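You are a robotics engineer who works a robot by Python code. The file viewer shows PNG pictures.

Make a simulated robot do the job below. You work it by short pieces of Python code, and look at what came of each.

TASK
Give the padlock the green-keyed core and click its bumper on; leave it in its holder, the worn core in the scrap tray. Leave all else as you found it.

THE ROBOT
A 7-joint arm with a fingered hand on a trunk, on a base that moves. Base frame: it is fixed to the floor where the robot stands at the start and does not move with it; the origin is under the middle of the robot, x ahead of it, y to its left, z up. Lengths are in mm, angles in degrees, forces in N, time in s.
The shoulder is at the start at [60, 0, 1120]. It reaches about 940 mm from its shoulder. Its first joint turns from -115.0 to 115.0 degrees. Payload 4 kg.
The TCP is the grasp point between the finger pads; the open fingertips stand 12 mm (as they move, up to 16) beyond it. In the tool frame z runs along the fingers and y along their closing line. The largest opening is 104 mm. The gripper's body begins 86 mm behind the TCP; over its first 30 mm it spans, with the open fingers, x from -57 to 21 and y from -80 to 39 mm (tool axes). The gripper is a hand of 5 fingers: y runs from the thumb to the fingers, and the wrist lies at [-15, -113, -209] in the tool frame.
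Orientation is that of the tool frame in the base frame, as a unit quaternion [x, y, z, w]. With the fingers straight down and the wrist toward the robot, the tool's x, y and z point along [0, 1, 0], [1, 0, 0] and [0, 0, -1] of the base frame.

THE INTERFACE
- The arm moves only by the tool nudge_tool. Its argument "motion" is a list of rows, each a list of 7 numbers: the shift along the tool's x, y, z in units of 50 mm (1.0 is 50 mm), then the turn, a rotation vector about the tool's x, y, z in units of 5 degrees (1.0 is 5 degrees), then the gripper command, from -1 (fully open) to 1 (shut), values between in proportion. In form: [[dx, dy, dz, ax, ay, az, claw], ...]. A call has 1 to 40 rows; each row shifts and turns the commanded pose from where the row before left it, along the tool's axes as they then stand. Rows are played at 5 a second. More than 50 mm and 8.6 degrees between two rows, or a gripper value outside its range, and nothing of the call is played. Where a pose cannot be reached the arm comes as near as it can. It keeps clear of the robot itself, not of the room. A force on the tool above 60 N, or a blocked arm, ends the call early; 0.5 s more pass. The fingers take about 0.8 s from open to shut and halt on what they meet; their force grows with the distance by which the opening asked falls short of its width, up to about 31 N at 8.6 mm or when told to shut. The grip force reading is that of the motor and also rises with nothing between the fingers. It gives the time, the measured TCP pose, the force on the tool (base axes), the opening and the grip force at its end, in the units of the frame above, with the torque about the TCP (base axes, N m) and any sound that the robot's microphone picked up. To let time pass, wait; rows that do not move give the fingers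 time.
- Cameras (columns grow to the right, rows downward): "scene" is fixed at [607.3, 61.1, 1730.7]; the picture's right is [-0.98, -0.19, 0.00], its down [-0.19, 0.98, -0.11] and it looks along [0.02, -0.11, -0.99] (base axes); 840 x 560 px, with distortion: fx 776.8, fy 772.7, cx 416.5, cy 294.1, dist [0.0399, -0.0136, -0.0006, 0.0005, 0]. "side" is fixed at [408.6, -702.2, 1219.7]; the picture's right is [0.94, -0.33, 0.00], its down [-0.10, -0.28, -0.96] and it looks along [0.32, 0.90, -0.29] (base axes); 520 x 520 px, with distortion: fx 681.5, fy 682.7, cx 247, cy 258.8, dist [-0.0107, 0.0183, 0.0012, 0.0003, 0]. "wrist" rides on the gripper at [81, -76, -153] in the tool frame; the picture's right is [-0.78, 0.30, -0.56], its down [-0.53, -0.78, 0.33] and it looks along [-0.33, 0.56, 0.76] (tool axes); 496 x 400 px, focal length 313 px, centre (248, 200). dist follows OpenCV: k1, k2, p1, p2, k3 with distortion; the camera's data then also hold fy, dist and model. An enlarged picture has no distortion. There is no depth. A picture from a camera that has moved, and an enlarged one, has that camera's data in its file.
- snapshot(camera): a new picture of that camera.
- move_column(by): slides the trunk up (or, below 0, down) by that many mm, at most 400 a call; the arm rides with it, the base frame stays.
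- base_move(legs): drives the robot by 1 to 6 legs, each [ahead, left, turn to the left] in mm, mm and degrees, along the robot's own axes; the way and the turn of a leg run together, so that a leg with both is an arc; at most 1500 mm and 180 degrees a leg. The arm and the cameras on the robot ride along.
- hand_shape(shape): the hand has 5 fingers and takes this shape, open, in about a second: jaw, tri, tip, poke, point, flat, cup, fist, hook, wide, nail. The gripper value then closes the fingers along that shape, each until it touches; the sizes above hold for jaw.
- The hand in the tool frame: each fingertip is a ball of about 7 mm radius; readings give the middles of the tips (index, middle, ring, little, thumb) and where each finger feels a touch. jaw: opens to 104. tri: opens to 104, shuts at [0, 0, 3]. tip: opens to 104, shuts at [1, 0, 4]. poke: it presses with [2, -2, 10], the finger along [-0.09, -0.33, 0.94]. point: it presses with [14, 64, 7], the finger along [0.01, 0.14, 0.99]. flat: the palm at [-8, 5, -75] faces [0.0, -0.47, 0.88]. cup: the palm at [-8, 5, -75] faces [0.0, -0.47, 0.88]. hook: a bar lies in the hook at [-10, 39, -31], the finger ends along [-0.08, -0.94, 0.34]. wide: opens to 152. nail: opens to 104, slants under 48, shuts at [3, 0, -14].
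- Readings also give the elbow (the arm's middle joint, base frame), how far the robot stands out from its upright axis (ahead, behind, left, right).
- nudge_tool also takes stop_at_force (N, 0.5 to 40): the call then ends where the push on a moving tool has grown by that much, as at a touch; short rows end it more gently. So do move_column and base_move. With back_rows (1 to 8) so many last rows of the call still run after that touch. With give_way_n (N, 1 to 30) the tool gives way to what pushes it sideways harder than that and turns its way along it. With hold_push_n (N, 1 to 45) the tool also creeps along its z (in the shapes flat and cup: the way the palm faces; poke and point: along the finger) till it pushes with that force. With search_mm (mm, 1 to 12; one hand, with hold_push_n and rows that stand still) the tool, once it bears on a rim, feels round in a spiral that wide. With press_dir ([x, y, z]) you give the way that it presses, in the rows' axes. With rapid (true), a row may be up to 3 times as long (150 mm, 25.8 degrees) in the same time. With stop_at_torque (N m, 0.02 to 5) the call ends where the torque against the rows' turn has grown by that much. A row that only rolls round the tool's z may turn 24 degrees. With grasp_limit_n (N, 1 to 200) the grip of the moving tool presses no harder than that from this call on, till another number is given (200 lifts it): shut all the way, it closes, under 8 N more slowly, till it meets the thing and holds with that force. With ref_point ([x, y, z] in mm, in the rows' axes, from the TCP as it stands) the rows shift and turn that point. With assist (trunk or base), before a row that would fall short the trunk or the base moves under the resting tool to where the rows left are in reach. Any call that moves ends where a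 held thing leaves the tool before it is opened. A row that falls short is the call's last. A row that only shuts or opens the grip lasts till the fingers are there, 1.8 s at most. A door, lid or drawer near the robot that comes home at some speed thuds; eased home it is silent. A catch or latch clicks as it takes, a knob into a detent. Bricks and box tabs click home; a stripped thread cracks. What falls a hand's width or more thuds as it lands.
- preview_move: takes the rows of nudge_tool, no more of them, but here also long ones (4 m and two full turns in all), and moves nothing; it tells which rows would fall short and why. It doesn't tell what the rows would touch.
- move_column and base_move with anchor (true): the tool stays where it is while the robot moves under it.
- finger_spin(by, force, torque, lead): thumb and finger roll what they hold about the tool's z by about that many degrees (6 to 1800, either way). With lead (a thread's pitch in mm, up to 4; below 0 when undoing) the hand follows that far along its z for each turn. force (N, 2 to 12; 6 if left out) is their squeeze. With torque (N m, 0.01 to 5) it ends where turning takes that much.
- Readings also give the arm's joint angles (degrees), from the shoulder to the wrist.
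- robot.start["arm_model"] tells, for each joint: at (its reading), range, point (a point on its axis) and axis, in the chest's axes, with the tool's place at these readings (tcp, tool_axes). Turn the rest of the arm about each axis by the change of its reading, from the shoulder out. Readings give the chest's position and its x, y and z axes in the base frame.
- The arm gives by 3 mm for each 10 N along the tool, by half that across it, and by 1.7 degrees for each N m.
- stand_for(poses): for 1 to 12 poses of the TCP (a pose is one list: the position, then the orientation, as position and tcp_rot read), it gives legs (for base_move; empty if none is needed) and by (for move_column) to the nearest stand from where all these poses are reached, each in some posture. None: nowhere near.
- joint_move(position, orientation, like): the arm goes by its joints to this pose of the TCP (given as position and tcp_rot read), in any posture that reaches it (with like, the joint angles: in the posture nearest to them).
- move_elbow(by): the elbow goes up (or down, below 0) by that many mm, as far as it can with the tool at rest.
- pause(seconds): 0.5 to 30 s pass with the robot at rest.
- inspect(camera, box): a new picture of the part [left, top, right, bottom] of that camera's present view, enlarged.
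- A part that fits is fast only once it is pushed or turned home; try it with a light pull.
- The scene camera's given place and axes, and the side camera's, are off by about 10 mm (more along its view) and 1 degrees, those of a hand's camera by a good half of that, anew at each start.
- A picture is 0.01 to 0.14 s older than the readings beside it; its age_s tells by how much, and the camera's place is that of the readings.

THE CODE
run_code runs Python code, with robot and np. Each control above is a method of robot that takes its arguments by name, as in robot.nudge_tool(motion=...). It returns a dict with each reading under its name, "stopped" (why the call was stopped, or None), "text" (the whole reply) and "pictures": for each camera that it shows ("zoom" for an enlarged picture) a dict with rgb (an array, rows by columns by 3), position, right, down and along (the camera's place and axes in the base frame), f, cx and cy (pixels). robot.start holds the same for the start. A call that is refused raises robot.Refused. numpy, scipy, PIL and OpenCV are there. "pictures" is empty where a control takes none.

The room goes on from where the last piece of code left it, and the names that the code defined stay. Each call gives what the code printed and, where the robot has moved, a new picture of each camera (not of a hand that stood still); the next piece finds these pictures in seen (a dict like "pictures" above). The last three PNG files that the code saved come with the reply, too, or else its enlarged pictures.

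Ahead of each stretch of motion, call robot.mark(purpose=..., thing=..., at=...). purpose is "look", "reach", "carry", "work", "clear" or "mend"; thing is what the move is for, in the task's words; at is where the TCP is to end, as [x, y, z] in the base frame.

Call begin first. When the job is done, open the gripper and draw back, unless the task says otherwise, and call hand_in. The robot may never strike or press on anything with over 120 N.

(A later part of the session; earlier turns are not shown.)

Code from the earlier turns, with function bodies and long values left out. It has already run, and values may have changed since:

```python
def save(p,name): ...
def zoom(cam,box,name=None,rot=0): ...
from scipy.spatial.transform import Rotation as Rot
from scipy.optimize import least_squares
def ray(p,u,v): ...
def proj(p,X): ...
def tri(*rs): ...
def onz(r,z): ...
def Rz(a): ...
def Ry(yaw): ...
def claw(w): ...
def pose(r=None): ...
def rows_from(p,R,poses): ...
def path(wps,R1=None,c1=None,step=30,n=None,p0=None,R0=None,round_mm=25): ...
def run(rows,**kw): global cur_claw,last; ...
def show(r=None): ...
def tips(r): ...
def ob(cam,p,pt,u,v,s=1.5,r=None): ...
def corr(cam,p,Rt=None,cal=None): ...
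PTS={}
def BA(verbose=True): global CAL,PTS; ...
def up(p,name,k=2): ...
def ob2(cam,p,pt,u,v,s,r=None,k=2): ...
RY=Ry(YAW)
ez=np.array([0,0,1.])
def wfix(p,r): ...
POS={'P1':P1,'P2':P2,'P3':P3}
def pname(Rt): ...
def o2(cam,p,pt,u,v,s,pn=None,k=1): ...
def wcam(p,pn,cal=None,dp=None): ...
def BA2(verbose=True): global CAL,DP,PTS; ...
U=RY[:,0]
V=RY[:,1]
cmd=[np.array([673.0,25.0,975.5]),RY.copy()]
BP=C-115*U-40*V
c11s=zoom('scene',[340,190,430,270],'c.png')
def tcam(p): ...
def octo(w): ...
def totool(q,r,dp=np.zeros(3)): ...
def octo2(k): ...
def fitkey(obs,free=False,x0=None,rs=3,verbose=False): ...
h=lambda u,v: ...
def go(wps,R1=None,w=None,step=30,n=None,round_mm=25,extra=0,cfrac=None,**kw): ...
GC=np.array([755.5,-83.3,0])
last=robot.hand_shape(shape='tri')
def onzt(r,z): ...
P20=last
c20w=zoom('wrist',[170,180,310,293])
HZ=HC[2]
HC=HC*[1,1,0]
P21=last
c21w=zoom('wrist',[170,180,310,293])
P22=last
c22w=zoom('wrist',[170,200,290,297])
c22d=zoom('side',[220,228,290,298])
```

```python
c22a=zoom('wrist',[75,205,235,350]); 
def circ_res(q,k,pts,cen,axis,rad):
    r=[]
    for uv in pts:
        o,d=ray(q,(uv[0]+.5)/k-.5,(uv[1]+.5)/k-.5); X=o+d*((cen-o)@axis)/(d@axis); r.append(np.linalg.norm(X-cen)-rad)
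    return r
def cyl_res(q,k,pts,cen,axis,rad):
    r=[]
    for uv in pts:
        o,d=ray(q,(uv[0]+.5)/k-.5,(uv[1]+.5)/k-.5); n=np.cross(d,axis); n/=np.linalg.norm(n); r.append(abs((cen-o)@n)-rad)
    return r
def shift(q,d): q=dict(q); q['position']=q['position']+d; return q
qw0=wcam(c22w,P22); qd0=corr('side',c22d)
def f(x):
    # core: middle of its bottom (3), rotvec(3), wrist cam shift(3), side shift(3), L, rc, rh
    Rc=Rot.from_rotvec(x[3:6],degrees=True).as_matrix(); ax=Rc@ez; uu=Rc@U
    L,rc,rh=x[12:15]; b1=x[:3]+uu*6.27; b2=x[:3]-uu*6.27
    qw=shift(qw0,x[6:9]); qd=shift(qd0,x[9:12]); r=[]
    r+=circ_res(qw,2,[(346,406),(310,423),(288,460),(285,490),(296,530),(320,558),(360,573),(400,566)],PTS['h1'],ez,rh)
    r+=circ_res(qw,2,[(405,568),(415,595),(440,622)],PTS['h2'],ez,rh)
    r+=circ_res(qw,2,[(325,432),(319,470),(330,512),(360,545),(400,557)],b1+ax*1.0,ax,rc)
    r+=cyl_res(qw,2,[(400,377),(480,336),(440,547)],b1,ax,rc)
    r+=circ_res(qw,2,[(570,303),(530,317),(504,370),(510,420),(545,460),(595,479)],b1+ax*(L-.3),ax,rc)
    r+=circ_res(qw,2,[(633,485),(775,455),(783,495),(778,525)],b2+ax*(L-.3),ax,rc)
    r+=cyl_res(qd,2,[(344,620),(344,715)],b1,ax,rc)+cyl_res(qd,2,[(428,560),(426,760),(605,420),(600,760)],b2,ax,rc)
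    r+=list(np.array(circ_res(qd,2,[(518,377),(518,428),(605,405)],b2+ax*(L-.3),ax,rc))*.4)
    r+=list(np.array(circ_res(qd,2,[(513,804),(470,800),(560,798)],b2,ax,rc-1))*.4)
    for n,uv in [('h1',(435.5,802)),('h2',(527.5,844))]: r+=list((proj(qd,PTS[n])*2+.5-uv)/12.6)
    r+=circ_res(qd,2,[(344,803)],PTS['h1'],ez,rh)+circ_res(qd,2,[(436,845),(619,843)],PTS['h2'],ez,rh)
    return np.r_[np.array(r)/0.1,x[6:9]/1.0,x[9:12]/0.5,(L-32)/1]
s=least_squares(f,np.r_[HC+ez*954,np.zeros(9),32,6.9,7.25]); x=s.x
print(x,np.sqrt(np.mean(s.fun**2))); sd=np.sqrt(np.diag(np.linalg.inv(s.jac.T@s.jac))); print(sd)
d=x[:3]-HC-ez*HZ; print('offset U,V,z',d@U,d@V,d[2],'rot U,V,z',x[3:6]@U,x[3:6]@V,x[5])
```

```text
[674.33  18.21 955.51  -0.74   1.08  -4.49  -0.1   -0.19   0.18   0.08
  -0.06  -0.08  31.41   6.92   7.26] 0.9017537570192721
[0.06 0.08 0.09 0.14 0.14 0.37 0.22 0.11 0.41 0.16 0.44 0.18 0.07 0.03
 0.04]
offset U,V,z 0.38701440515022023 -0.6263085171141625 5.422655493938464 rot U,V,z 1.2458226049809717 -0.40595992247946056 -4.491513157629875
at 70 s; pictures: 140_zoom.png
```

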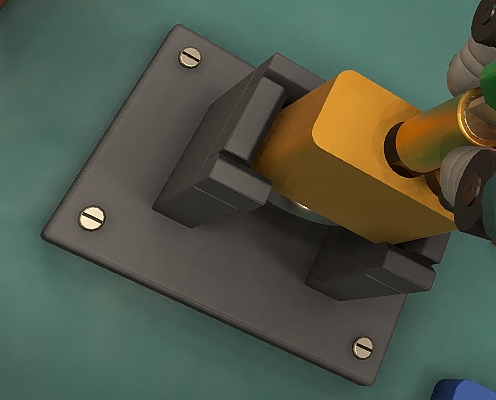

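```python
robot.mark(purpose='work',thing='green-keyed core into the padlock',at=[*HC[:2],963])
Mc=Rot.from_rotvec(-x[3:6],degrees=True).as_matrix()
bot=cmd[0]+np.array([*(x[:2]-HC[:2]),-28.5])
newbot=bot-np.array([*(x[:2]-HC[:2]),3.4])
pn=newbot+Mc@(cmd[0]-bot); print(pn-cmd[0])
go([pn],Mc@cmd[1],n=3,extra=1)
P23=last
c23w=zoom('wrist',[170,200,290,297]); up(c23w,'a.png'); c23d=zoom('side',[220,228,290,298]); up(c23d,'b.png')
```

```text
[ 0.2  -0.53 -3.4 ]
pos [676.7  18.9 980. ] yaw 20.93 zaxis [  1.13   1.03 -57.28] F [-0.4, 1.3, -0.9] M [0.02, 0.03, -0.01] w 8.0 g 9.6 stopped None
   fingertips: [[8.2, 11.3, 3.3], [-9.5, 10.2, 3.4], [-25.1, -5.4, -65.7], [-36.9, -6.0, -72.0], [-0.8, -12.1, 3.8]]
   touch: [[6.9, 5.9, 4.3], [-7.7, 5.5, 3.8], -, -, [0.1, -7.0, 2.5]]
at 71 s; pictures: scene, wrist, side, a.png, b.png
```

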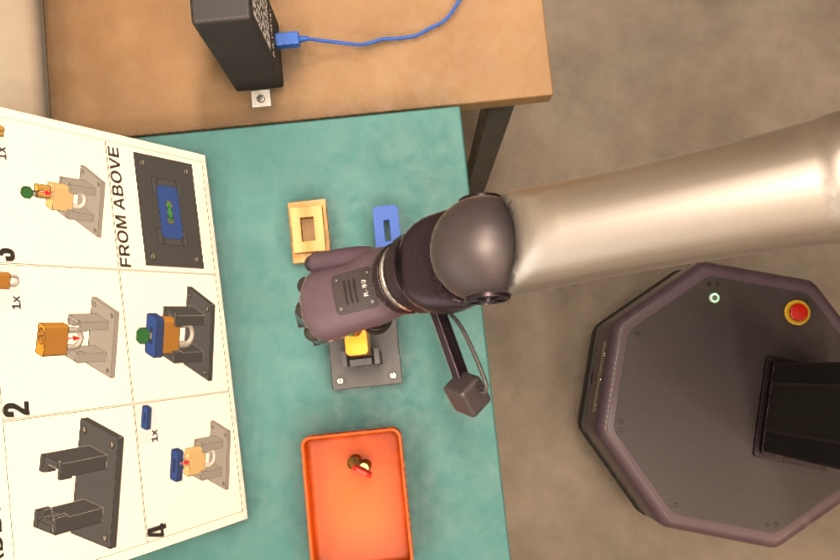

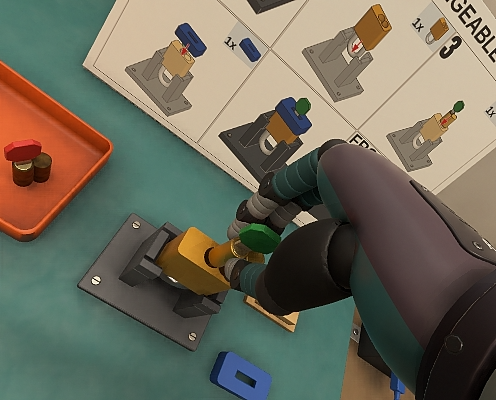

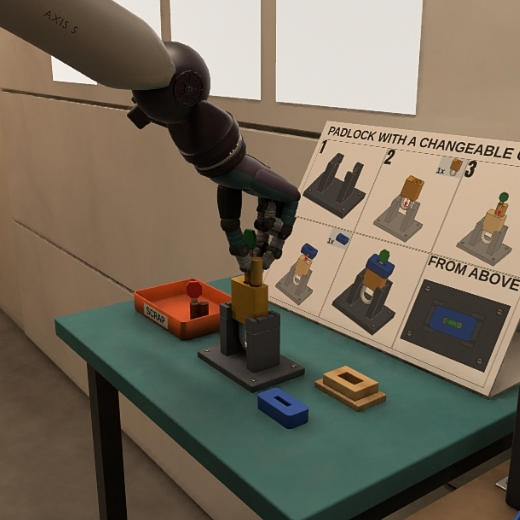

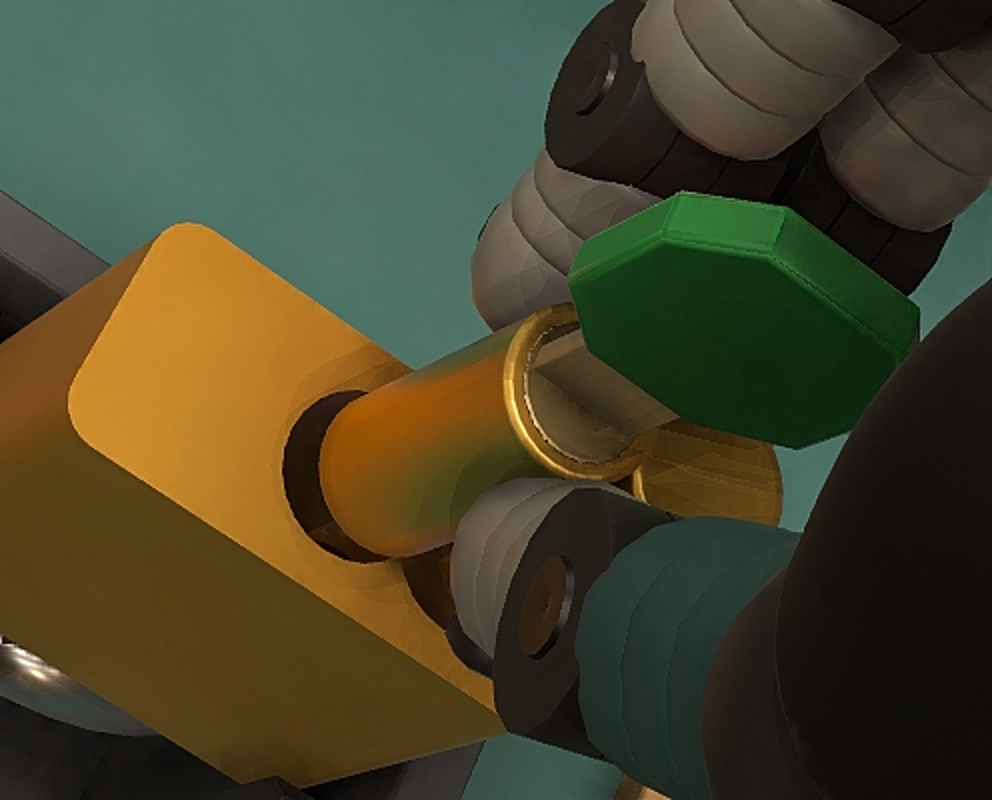

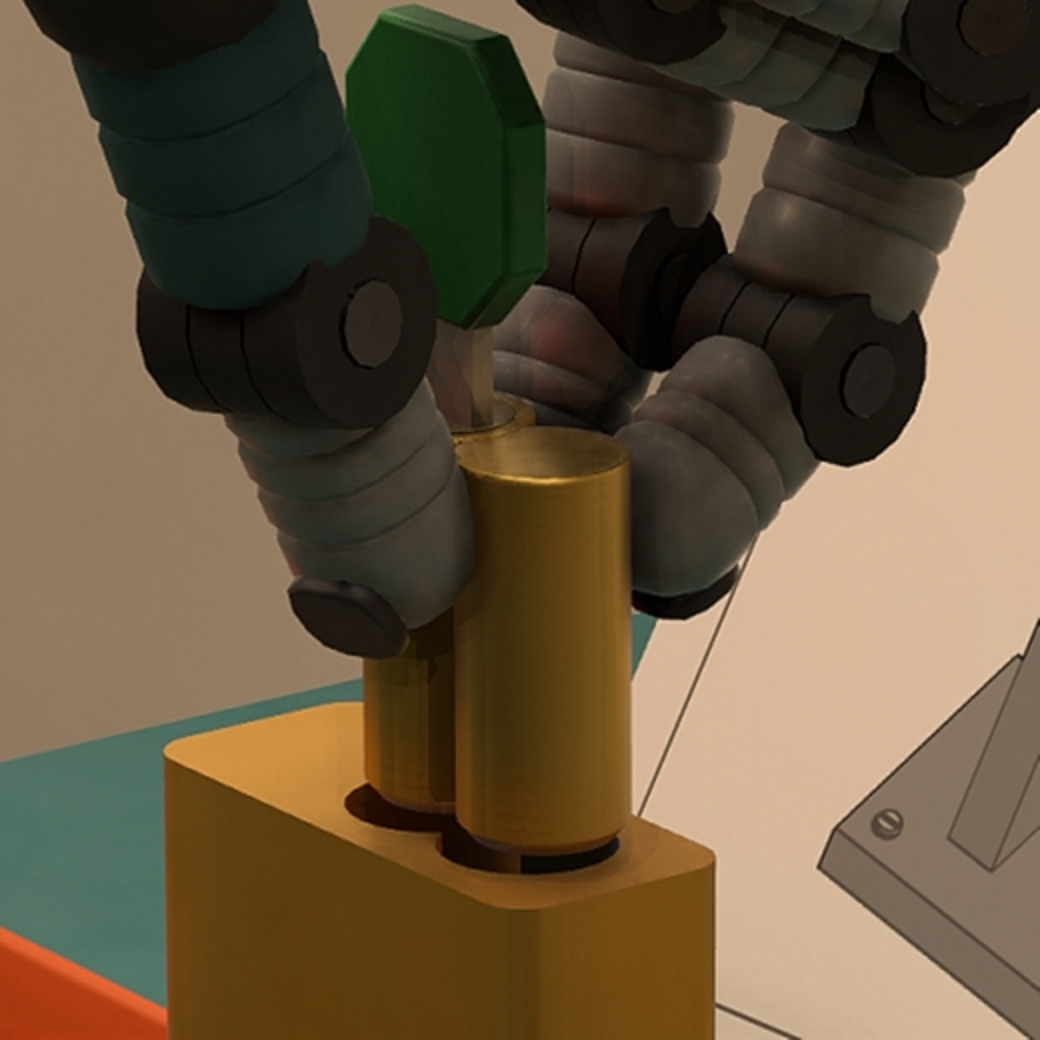

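```python
qw0=wcam(c23w,P23); qd0=corr('side',c23d)
def f(x):
    Rc=Rot.from_rotvec(x[3:6],degrees=True).as_matrix(); ax=Rc@ez; uu=Rc@U
    L,rc,rh=31.41,6.92,7.26; b1=x[:3]+uu*6.27; b2=x[:3]-uu*6.27
    qw=shift(qw0,x[6:9]); qd=shift(qd0,x[9:12]); r=[]
    r+=circ_res(qw,2,[(364,391),(320,399),(294,425),(282,470),(292,515),(320,548),(360,562),(385,560)],PTS['h1'],ez,rh)
    r+=circ_res(qw,2,[(402,562),(415,597),(440,625)],PTS['h2'],ez,rh)
    r+=circ_res(qw,2,[(325,432),(319,470),(330,512),(360,545),(400,557)],b1+ax*1.0,ax,rc)
    r+=cyl_res(qw,2,[(400,377),(480,336),(440,547)],b1,ax,rc)
    r+=circ_res(qw,2,[(570,303),(530,317),(504,370),(510,420),(545,460),(595,479)],b1+ax*(L-.3),ax,rc)
    r+=circ_res(qw,2,[(633,485),(775,455),(783,495),(778,525)],b2+ax*(L-.3),ax,rc)
    r+=cyl_res(qd,2,[(363,670),(365,770)],b1,ax,rc)+cyl_res(qd,2,[(455,620),(457,810),(630,470),(631,810)],b2,ax,rc)
    r+=list(np.array(circ_res(qd,2,[(543,427),(543,480),(630,455)],b2+ax*(L-.3),ax,rc))*.4)
    r+=list(np.array(circ_res(qd,2,[(544,856),(500,851),(590,850)],b2,ax,rc-1))*.4)
    for n,uv in [('h1',(435.5,802)),('h2',(527.5,844))]: r+=list((proj(qd,PTS[n])*2+.5-uv)/12.6)
    return np.r_[np.array(r)/0.1,x[6:9]/1.0,x[9:12]/0.5]
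s=least_squares(f,np.r_[HC+ez*952,np.zeros(9)]); x=s.x
print(x,np.sqrt(np.mean(s.fun**2)))
d=x[:3]-HC-ez*HZ; print('offset U,V,z',d@U,d@V,d[2],'rot U,V,z',x[3:6]@U,x[3:6]@V,x[5])
```

```text
[675.98  16.58 951.68  -0.09  -0.2   -0.34  -0.36  -1.46  -0.7    0.17
   0.16  -0.15] 0.8954012063220282
offset U,V,z -1.6402292335203994 0.4952670782795292 1.5912958923566975 rot U,V,z -0.1609856423608211 -0.14520669423528704 -0.3383521974296492
at 71 s; pictures: none, as the robot has not moved
```

```python
go([cmd[0]-np.array([d[0],d[1],0.5])],n=2,extra=1)
P24=last
c24w=zoom('wrist',[170,200,290,297]); up(c24w,'a.png'); c24d=zoom('side',[220,228,290,298]); up(c24d,'b.png')
```

```text
pos [675.5  19.6 979.7] yaw 20.93 zaxis [  1.03   1.1  -57.28] F [-0.3, 0.0, -1.0] M [0.0, 0.02, 0.0] w 8.0 g 10.2 stopped None
   fingertips: [[8.2, 11.3, 3.3], [-9.5, 10.2, 3.4], [-25.1, -5.4, -65.7], [-36.9, -6.0, -72.0], [-0.8, -12.1, 3.8]]
   touch: [[6.2, 6.6, 4.1], [-8.2, 4.6, 3.8], -, -, [0.0, -7.5, 3.4]]
at 72 s; pictures: scene, wrist, side, a.png, b.png
```

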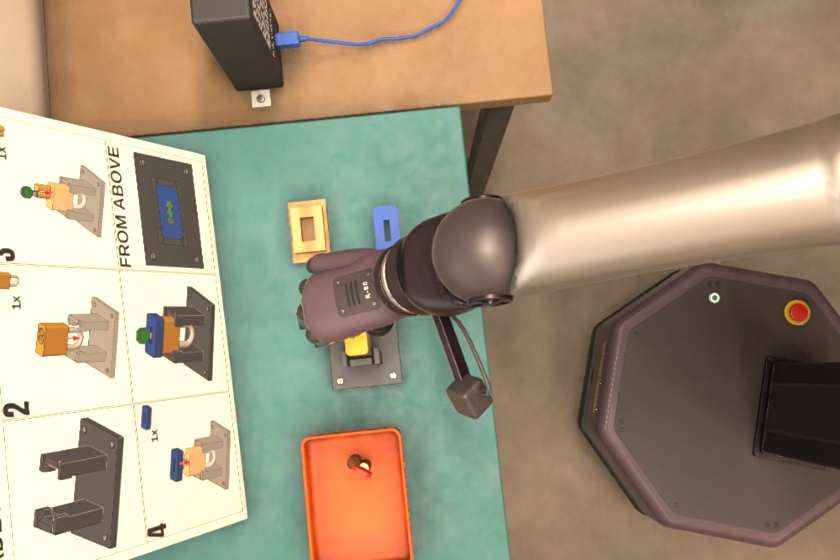

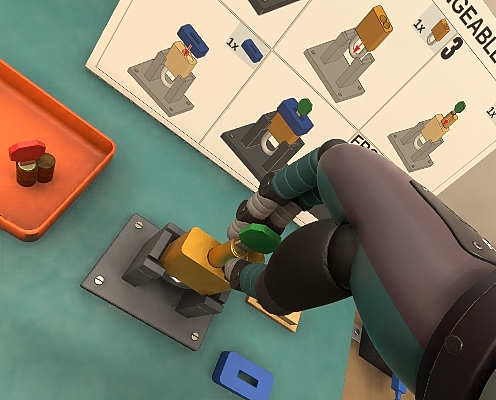

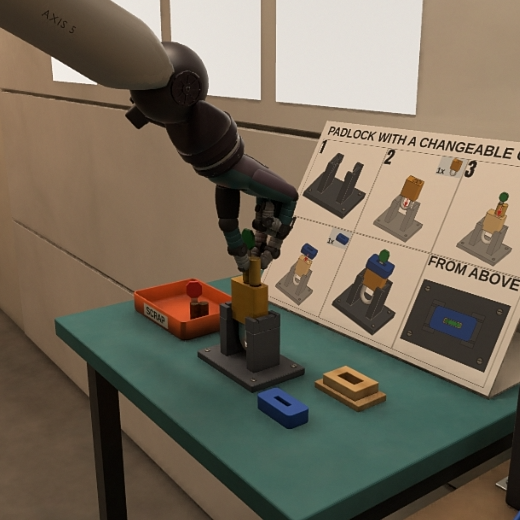

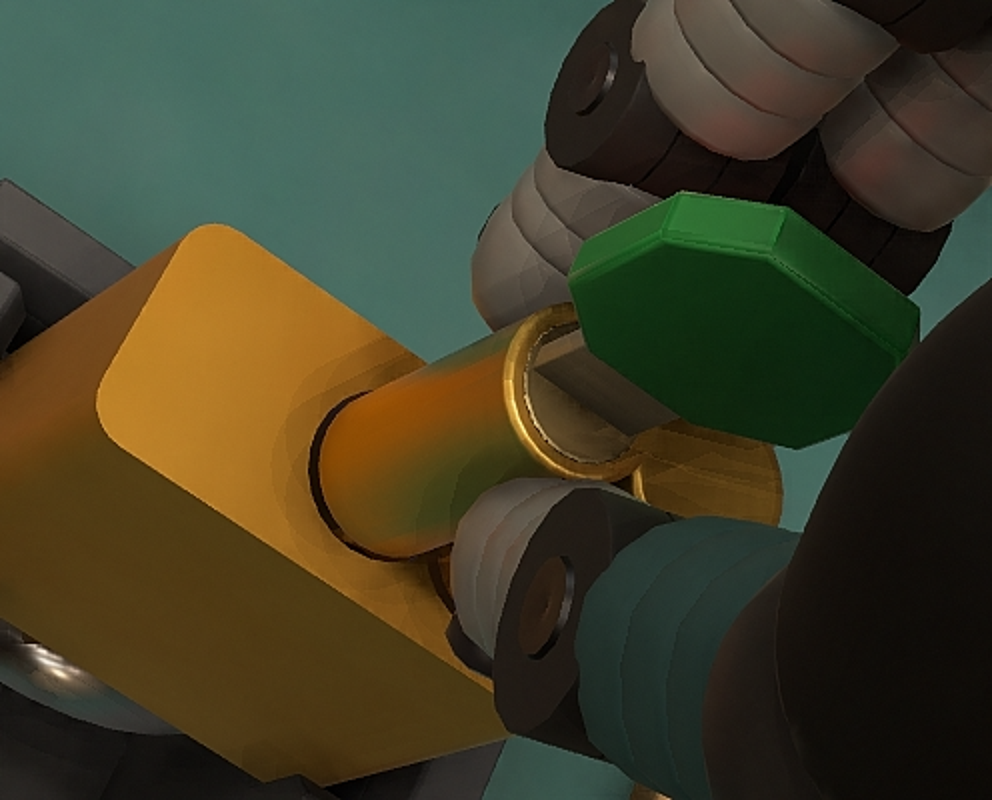

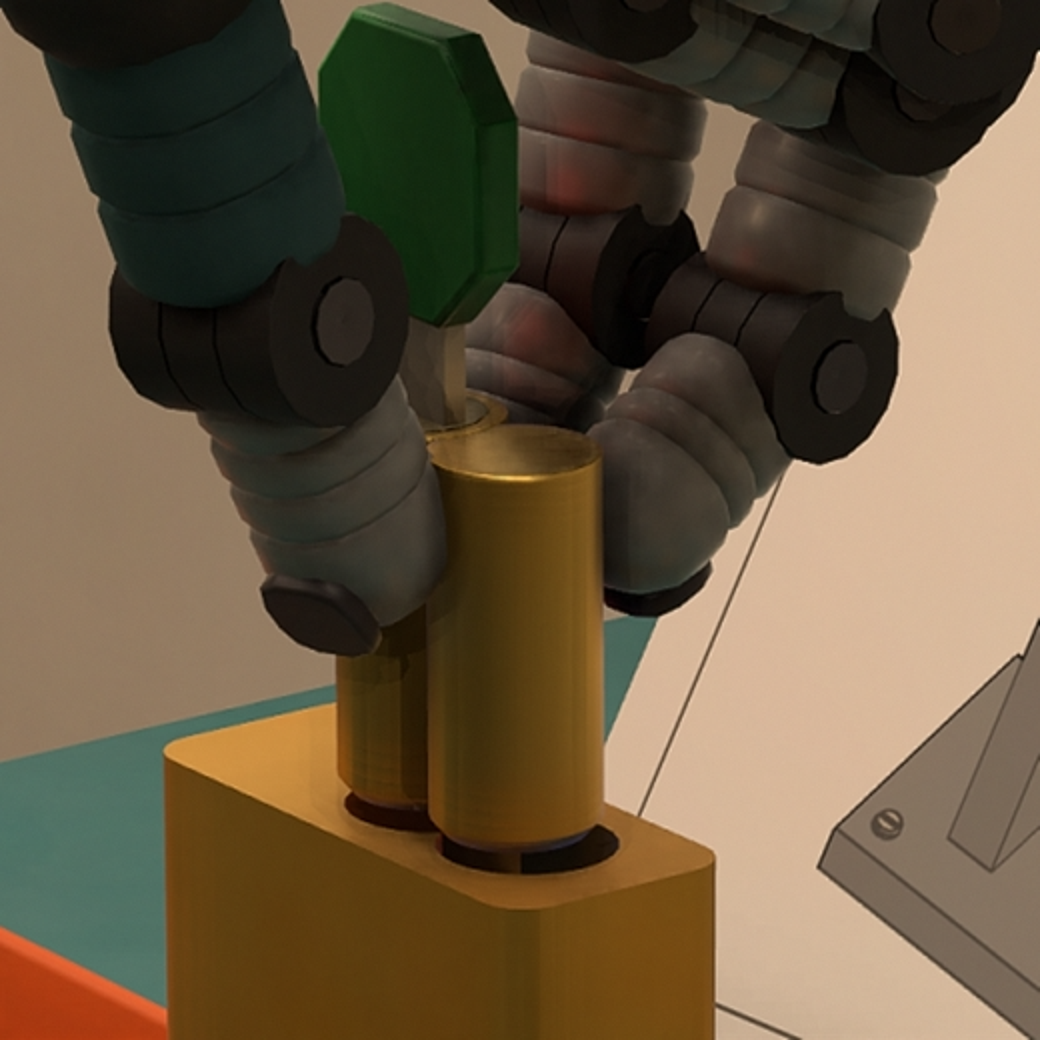

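```python
p1=cmd[0]-0.3*U+0.2*V-ez*0.8
rows=rows_from(cmd[0],cmd[1],[(p1,cmd[1],1)]+[(p1-ez*z,cmd[1],1) for z in (1,2,3.5,5.5,8,11,13.7)])
r=run(rows,stop_at_force=4); print(r['text'])
cmd[0]=p1-ez*13.7 if not r['stopped'] else np.array([*p1[:2],r['position'][2]])
c25w=zoom('wrist',[170,200,290,297]); up(c25w,'a.png'); c25d=zoom('side',[220,228,290,298]); up(c25d,'b.png')
```

```text
clock: 74.4
position: [676.2, 19.8, 965.4]
tcp_rot: [0.566, 0.824, 0.012, 0.002]
force: [-0.4, 0.1, 0.0]
moment: [-0.01, 0.0, 0.0]
width: 8.1
grasp_force: 9.6
shape: tri
fingertips: [[8.2, 11.3, 3.3], [-9.5, 10.2, 3.4], [-25.1, -5.4, -65.7], [-36.9, -6.0, -72.0], [-0.8, -12.1, 3.8]]
touch: [[6.3, 6.0, 3.3], [-7.8, 4.7, 3.9], -, -, [-0.2, -7.4, 2.9]]
joint angles: [30.0, 47.7, 39.3, 85.8, -26.2, 20.4, -8.8]
elbow: [283.2, -130.4, 1355.9]
joints allow a turn about the tool's z of: [150.0, -100.0]
trunk travel left (down, up): [-699.0, 291.0]
robot x, y, heading: [-1.7, 0.7, 0.1]
stands out: [728.0, 276.0, 276.0, 276.0]
chest position: [1.8, -0.1, 1118.5]
chest axes: [[1.0, 0.0, -0.0019], [0.0, 1.0, -0.0002], [0.0019, 0.0002, 1.0]]
at 74 s; pictures: scene, wrist, side, a.png, b.png
```

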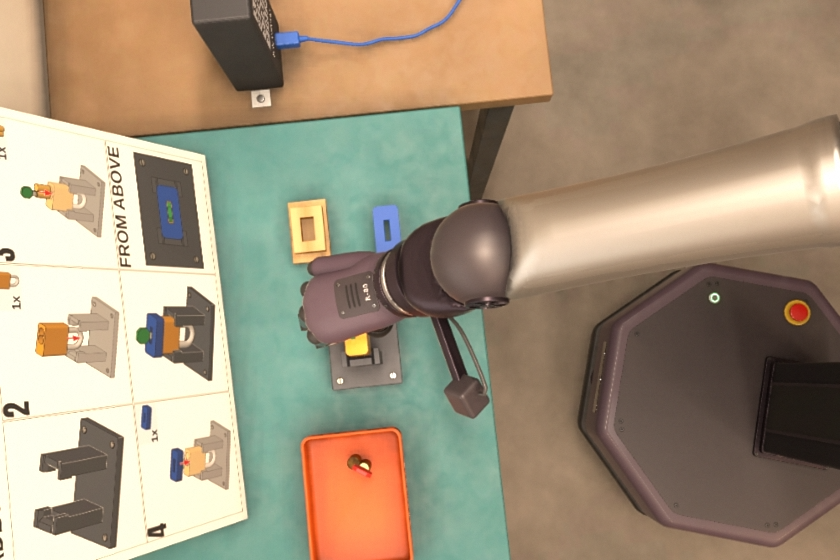

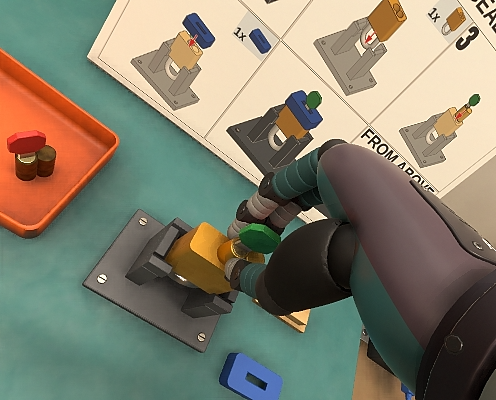

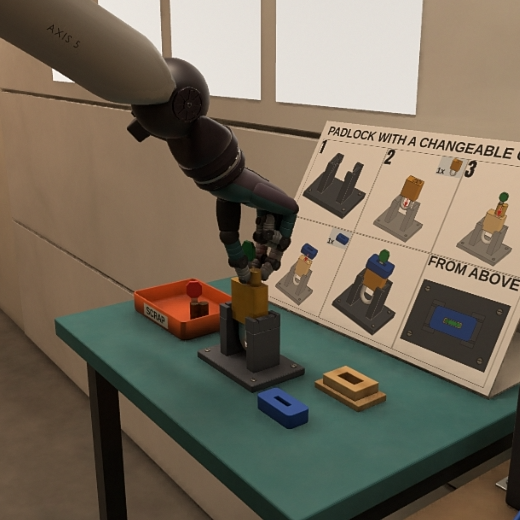

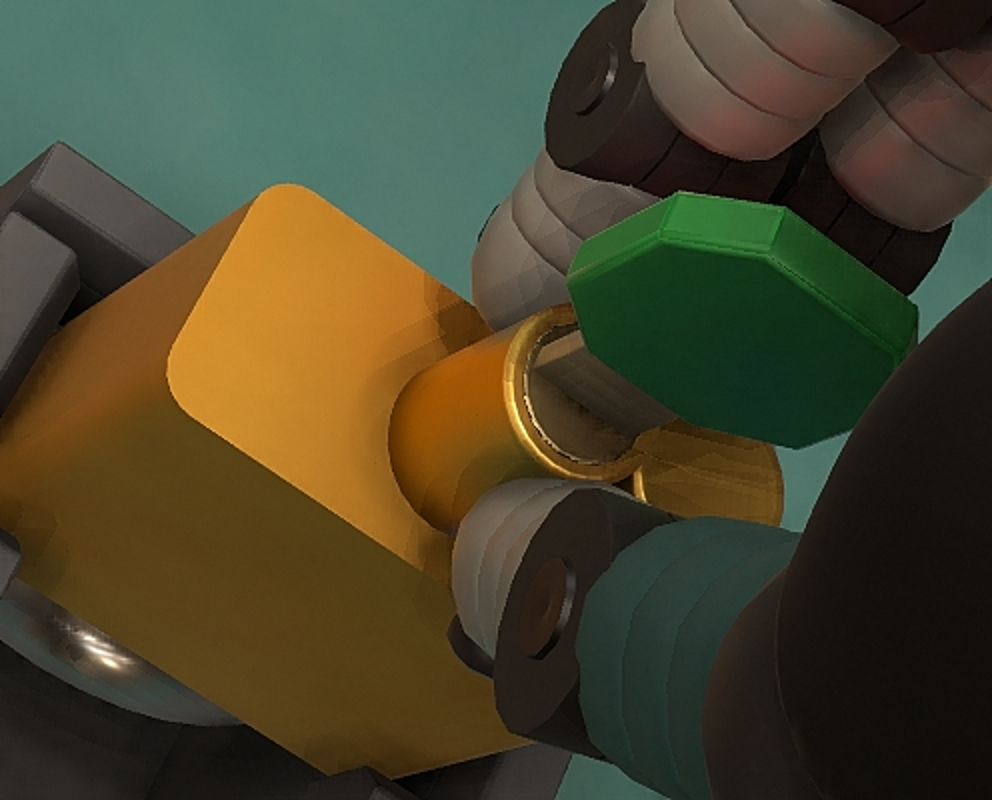

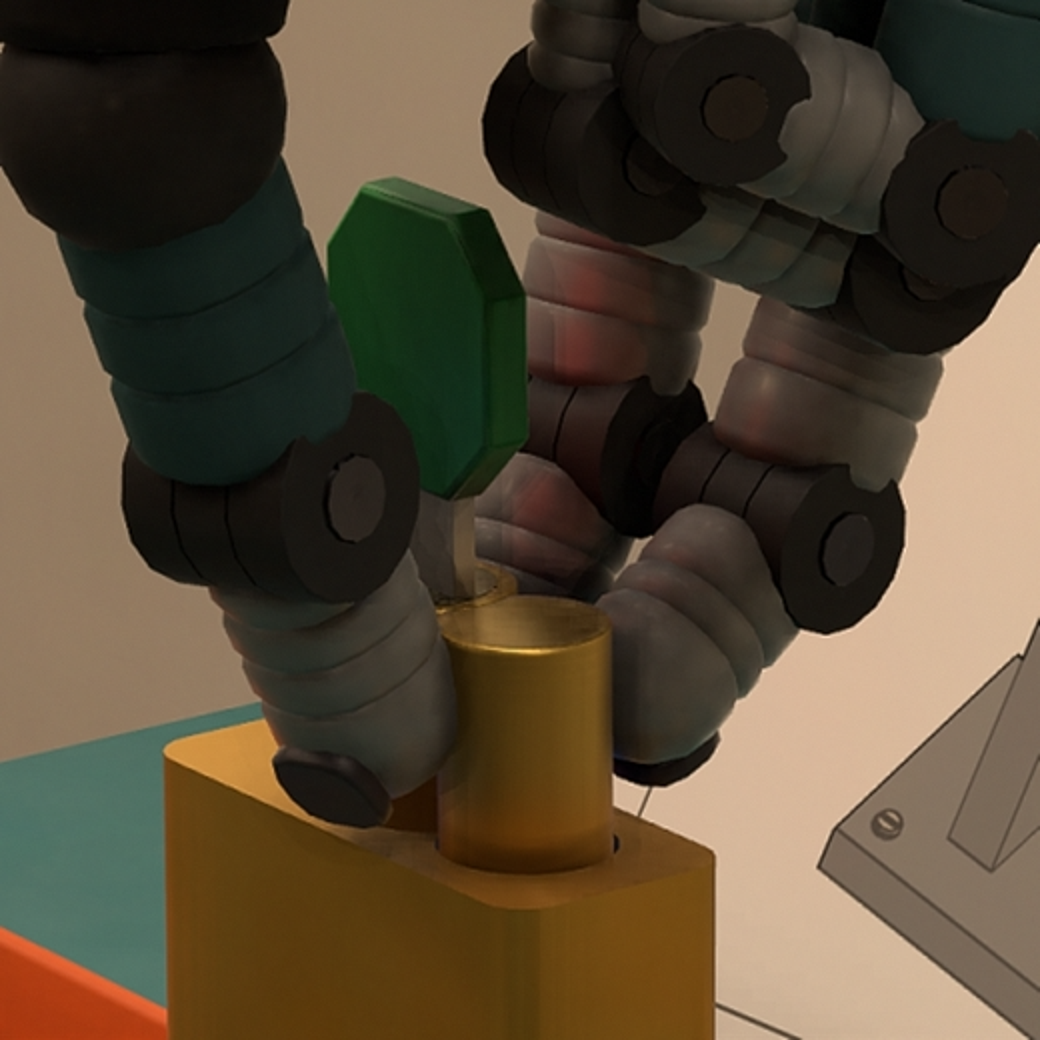

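```python
robot.mark(purpose='clear',thing='green-keyed core',at=[*cmd[0]])
r=run([[0,0,0,0,0,0,claw(30)],[0,0,0,0,0,0,claw(30)]]); print(r['text'])
c26w=zoom('wrist',[170,200,290,297]); up(c26w,'a.png'); c26d=zoom('side',[220,228,290,298]); up(c26d,'b.png')
```

```text
clock: 75.9
position: [676.2, 19.8, 965.5]
tcp_rot: [0.567, 0.823, 0.012, 0.003]
force: [0.4, 0.3, -0.3]
mean force: [-0.12, -0.06, -0.11]
moment: [-0.02, -0.01, 0.01]
width: 31.1
grasp_force: 0.1
shape: tri
fingertips: [[7.7, 22.5, 3.7], [-9.3, 22.5, 4.6], [-25.2, -6.8, -56.3], [-36.3, -7.5, -62.3], [0.2, -23.2, 2.4]]
joint angles: [30.0, 47.7, 39.3, 85.8, -26.2, 20.4, -8.8]
elbow: [283.2, -130.4, 1355.9]
joints allow a turn about the tool's z of: [150.0, -100.0]
trunk travel left (down, up): [-699.0, 291.0]
robot x, y, heading: [-1.7, 0.7, 0.1]
stands out: [737.0, 276.0, 276.0, 276.0]
chest position: [1.7, -0.1, 1118.5]
chest axes: [[1.0, 0.0, -0.0018], [0.0, 1.0, -0.0002], [0.0018, 0.0002, 1.0]]
at 76 s; pictures: scene, wrist, side, a.png, b.png
```

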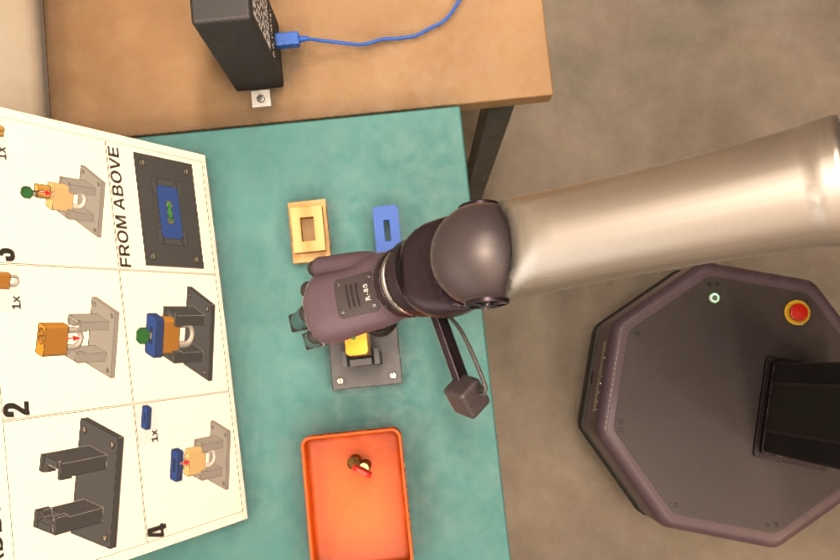

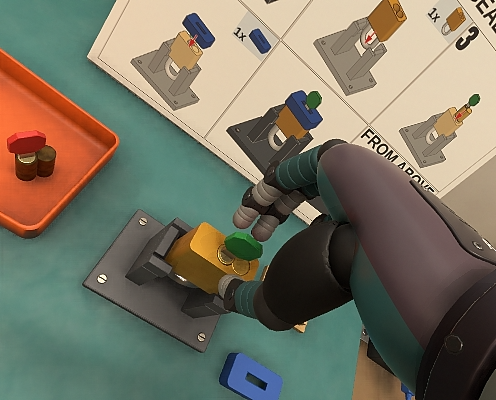

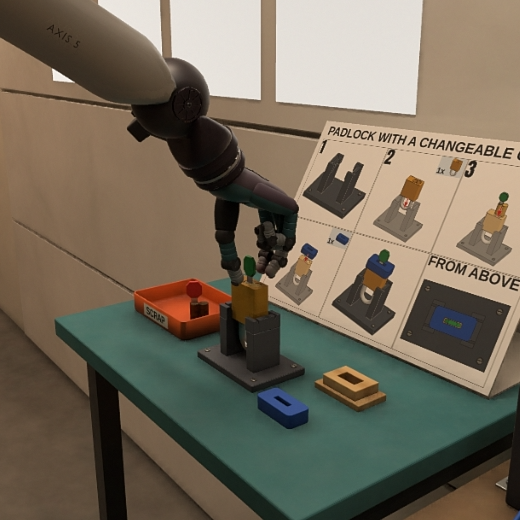

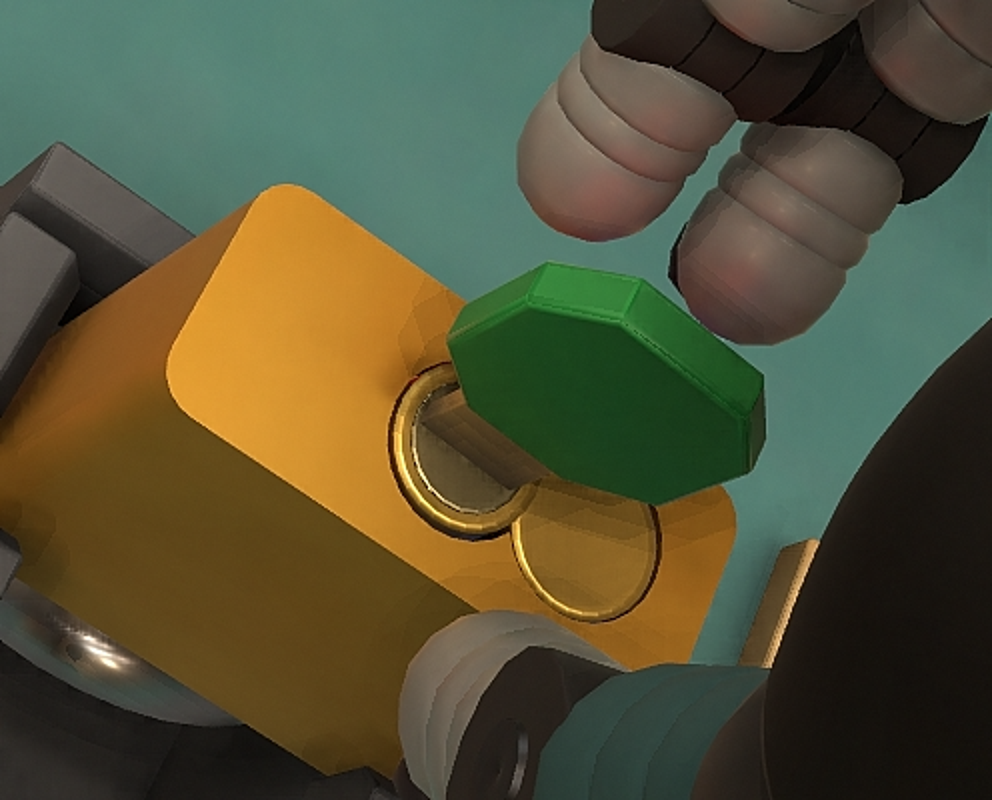

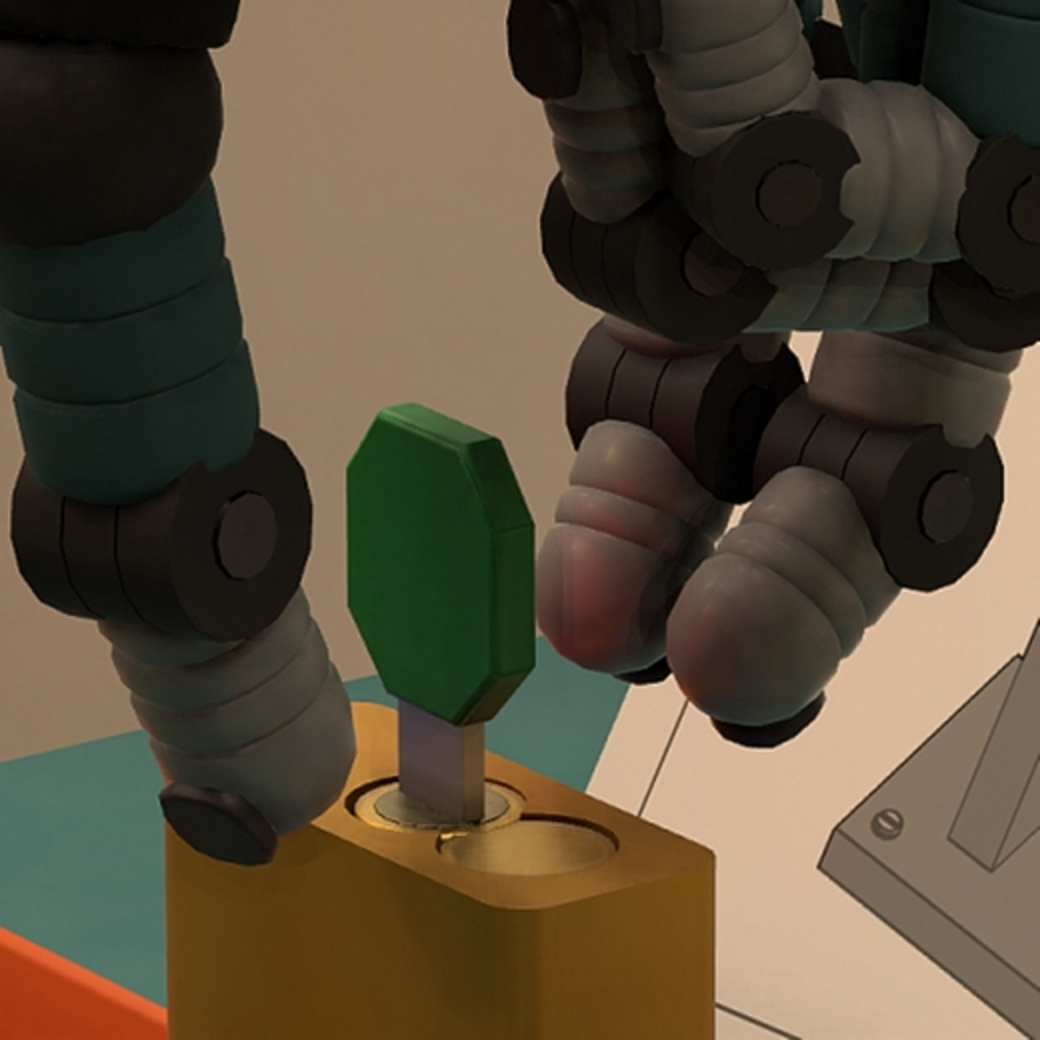

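```python
q=corr('scene',c11s)
S=[onz(ray(q,*uv),857.5) for uv in [(408,209),(452,206),(463,358),(419,363)]]
BC=np.mean(S,0); e=onz(ray(q,334,155),857.5)-onz(ray(q,360,445),857.5); print(BC,np.degrees(np.arctan2(-e[1],-e[0]))-90, BP)
BC[2]=0
robot.mark(purpose='reach',thing='bumper',at=[*BC[:2],853])
go([cmd[0]*[1,1,0]+ez*1010,BC+ez*990,BC+ez*853.3],RY,w=42,step=28,round_mm=30,cfrac=(0.2,0.7))
P27=last; POS['P27']=P27
c27w=zoom('wrist',[160,160,340,305]); up(c27w,'a.png'); c27d=zoom('side',[240,355,330,445],'b.png'); k_s=zoom('scene',[320,285,400,370],'c.png')
```

```text
[666.71 -98.04 857.5 ] 15.749019787730063 [666.28 -96.6    0.  ]
pos [669.2 -97.8 852.1] yaw 16.67 zaxis [  0.23   0.12 -57.3 ] F [-1.0, -0.4, 0.1] M [0.02, 0.01, 0.01] w 42.4 g 0.1 stopped None
   fingertips: [[8.1, 27.8, 4.1], [-8.5, 27.8, 4.0], [-25.4, -8.0, -54.3], [-35.8, -7.4, -61.9], [-0.1, -28.5, 2.4]]
at 79 s; pictures: scene, wrist, side, a.png, b.png, c.png
```

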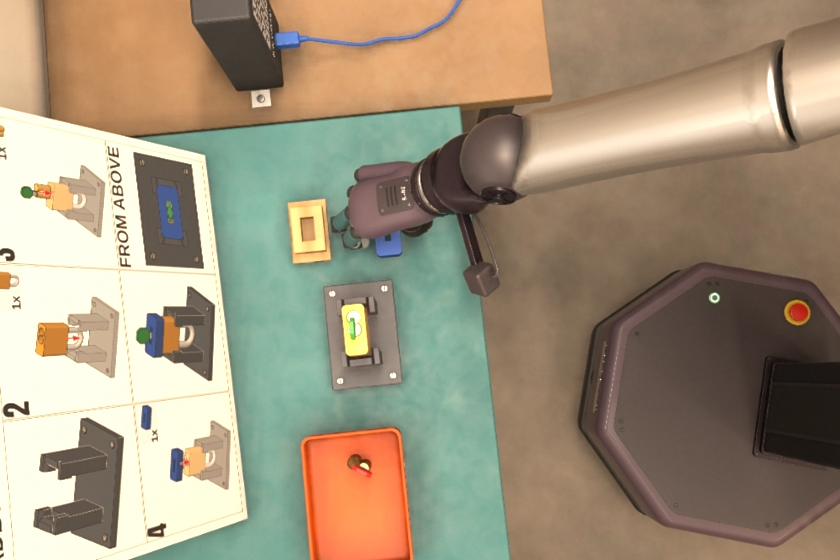

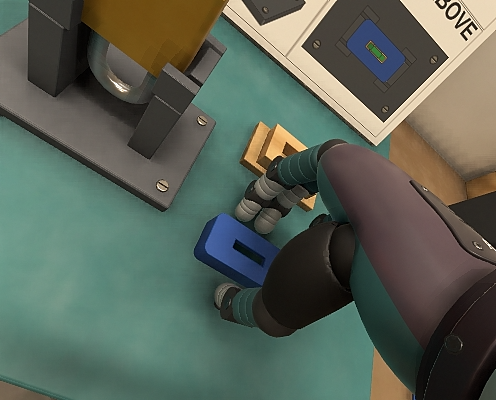

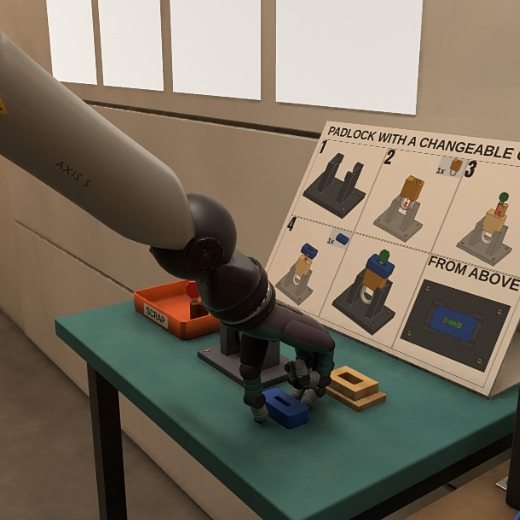

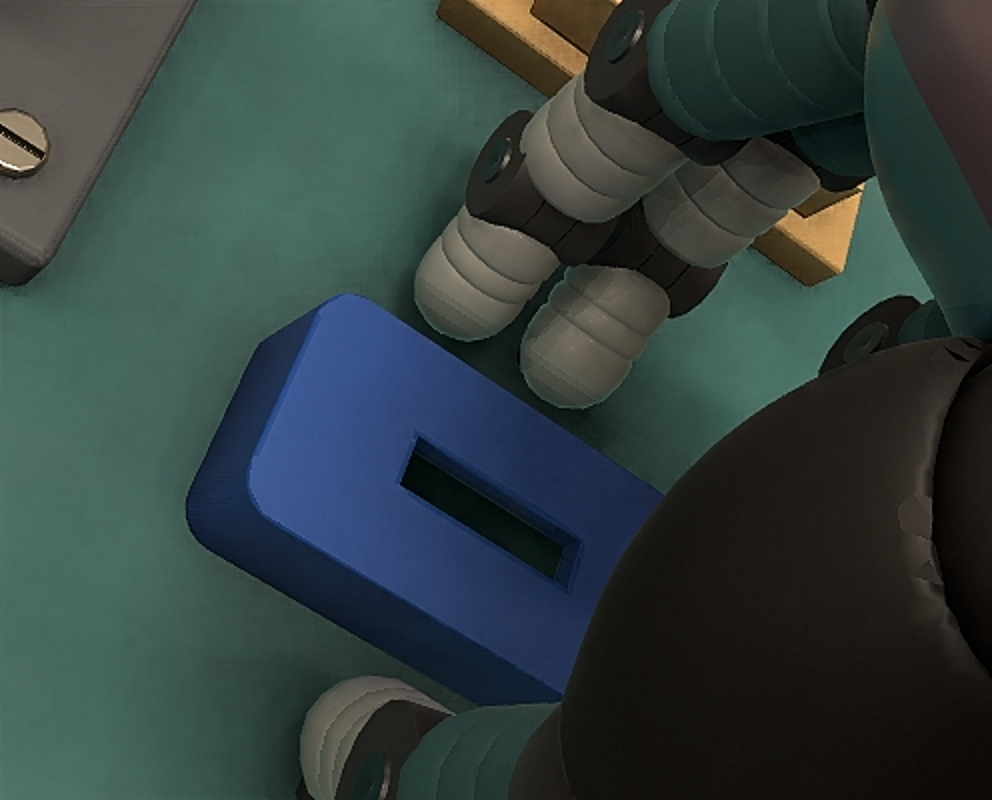

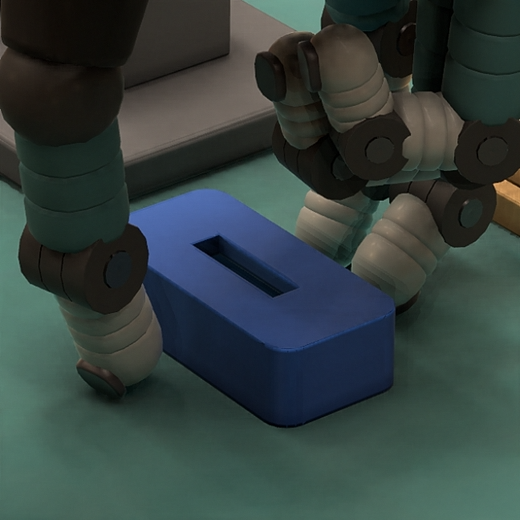

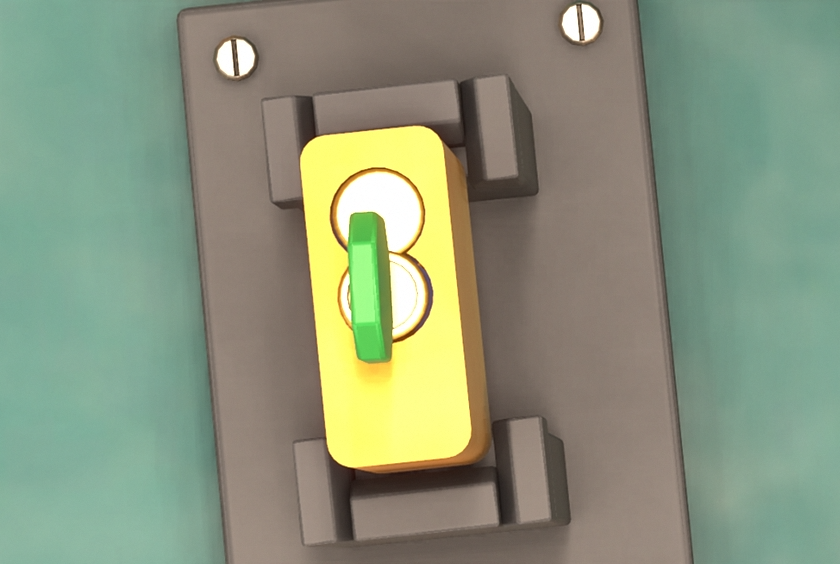

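```python
rows=[[0,-0.5/50,-0.6/50,0,0,0,claw(33)],[0,0,0,0,0,0,1],[0,0,0,0,0,0,1],[0,0,0,0,0,0,1]]
r=run(rows,grasp_limit_n=22); cmd[0]=cmd[0]-0.5*V+0.6*ez; print(r['text'])
q=corr('scene',k_s); KG=onz(ray(q,367.5,287),982.2); print(KG)
PB=(PTS['h1'])*[1,1,0]; print(PB)
if r['width']>15:
    robot.mark(purpose='carry',thing='bumper',at=[*PB[:2],998])
    go([cmd[0]*[1,1,0]+ez*1012,PB+ez*1022,PB+np.array([-0.8,0,999])],step=26,round_mm=40)
P28=last; POS['P28']=P28
c28w=zoom('wrist',[160,185,300,298]); up(c28w,'a.png'); c28d=zoom('side',[212,222,292,302]); up(c28d,'b.png')
```

```text
clock: 80.7
position: [669.1, -98.1, 852.1]
tcp_rot: [0.597, 0.802, 0.002, 0.001]
force: [0.7, 0.1, 0.1]
mean force: [-0.47, -0.32, 0.27]
moment: [0.02, -0.01, 0.02]
width: 26.1
grasp_force: 22.3
shape: tri
fingertips: [[9.2, 21.0, 3.0], [-8.2, 20.3, 3.1], [-23.1, -7.5, -62.8], [-35.9, -7.5, -68.9], [-0.5, -18.1, 2.3]]
touch: [[8.2, 15.6, 2.9], [-7.5, 15.8, 3.2], -, -, [-0.2, -13.0, 2.4]]
joint angles: [39.6, 61.5, 36.7, 83.2, -28.2, 13.2, -19.1]
elbow: [295.6, -195.8, 1288.0]
joints allow a turn about the tool's z of: [160.0, -100.0]
trunk travel left (down, up): [-699.0, 291.0]
robot x, y, heading: [-1.7, 0.7, 0.1]
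stands out: [729.0, 276.0, 276.0, 276.0]
chest position: [3.7, -0.2, 1120.6]
chest axes: [[1.0, 0.0, -0.0019], [0.0, 1.0, 0.0002], [0.0019, -0.0002, 1.0]]
[673.2   24.46 982.2 ]
[673.28  24.03   0.  ]
pos [672.5  25.3 997.1] yaw 16.67 zaxis [  0.23   0.12 -57.3 ] F [0.0, -0.6, -0.7] M [0.02, -0.01, 0.06] w 26.0 g 22.4 stopped None
   fingertips: [[9.2, 21.0, 3.0], [-8.5, 20.4, 3.3], [-25.7, -3.8, -65.2], [-35.8, -6.4, -70.2], [1.2, -17.8, 2.1]]
   touch: [[8.9, 16.2, 2.6], [-8.7, 15.8, 3.4], -, -, [0.8, -13.1, 2.7]]
at 84 s; pictures: scene, wrist, side, a.png, b.png
```

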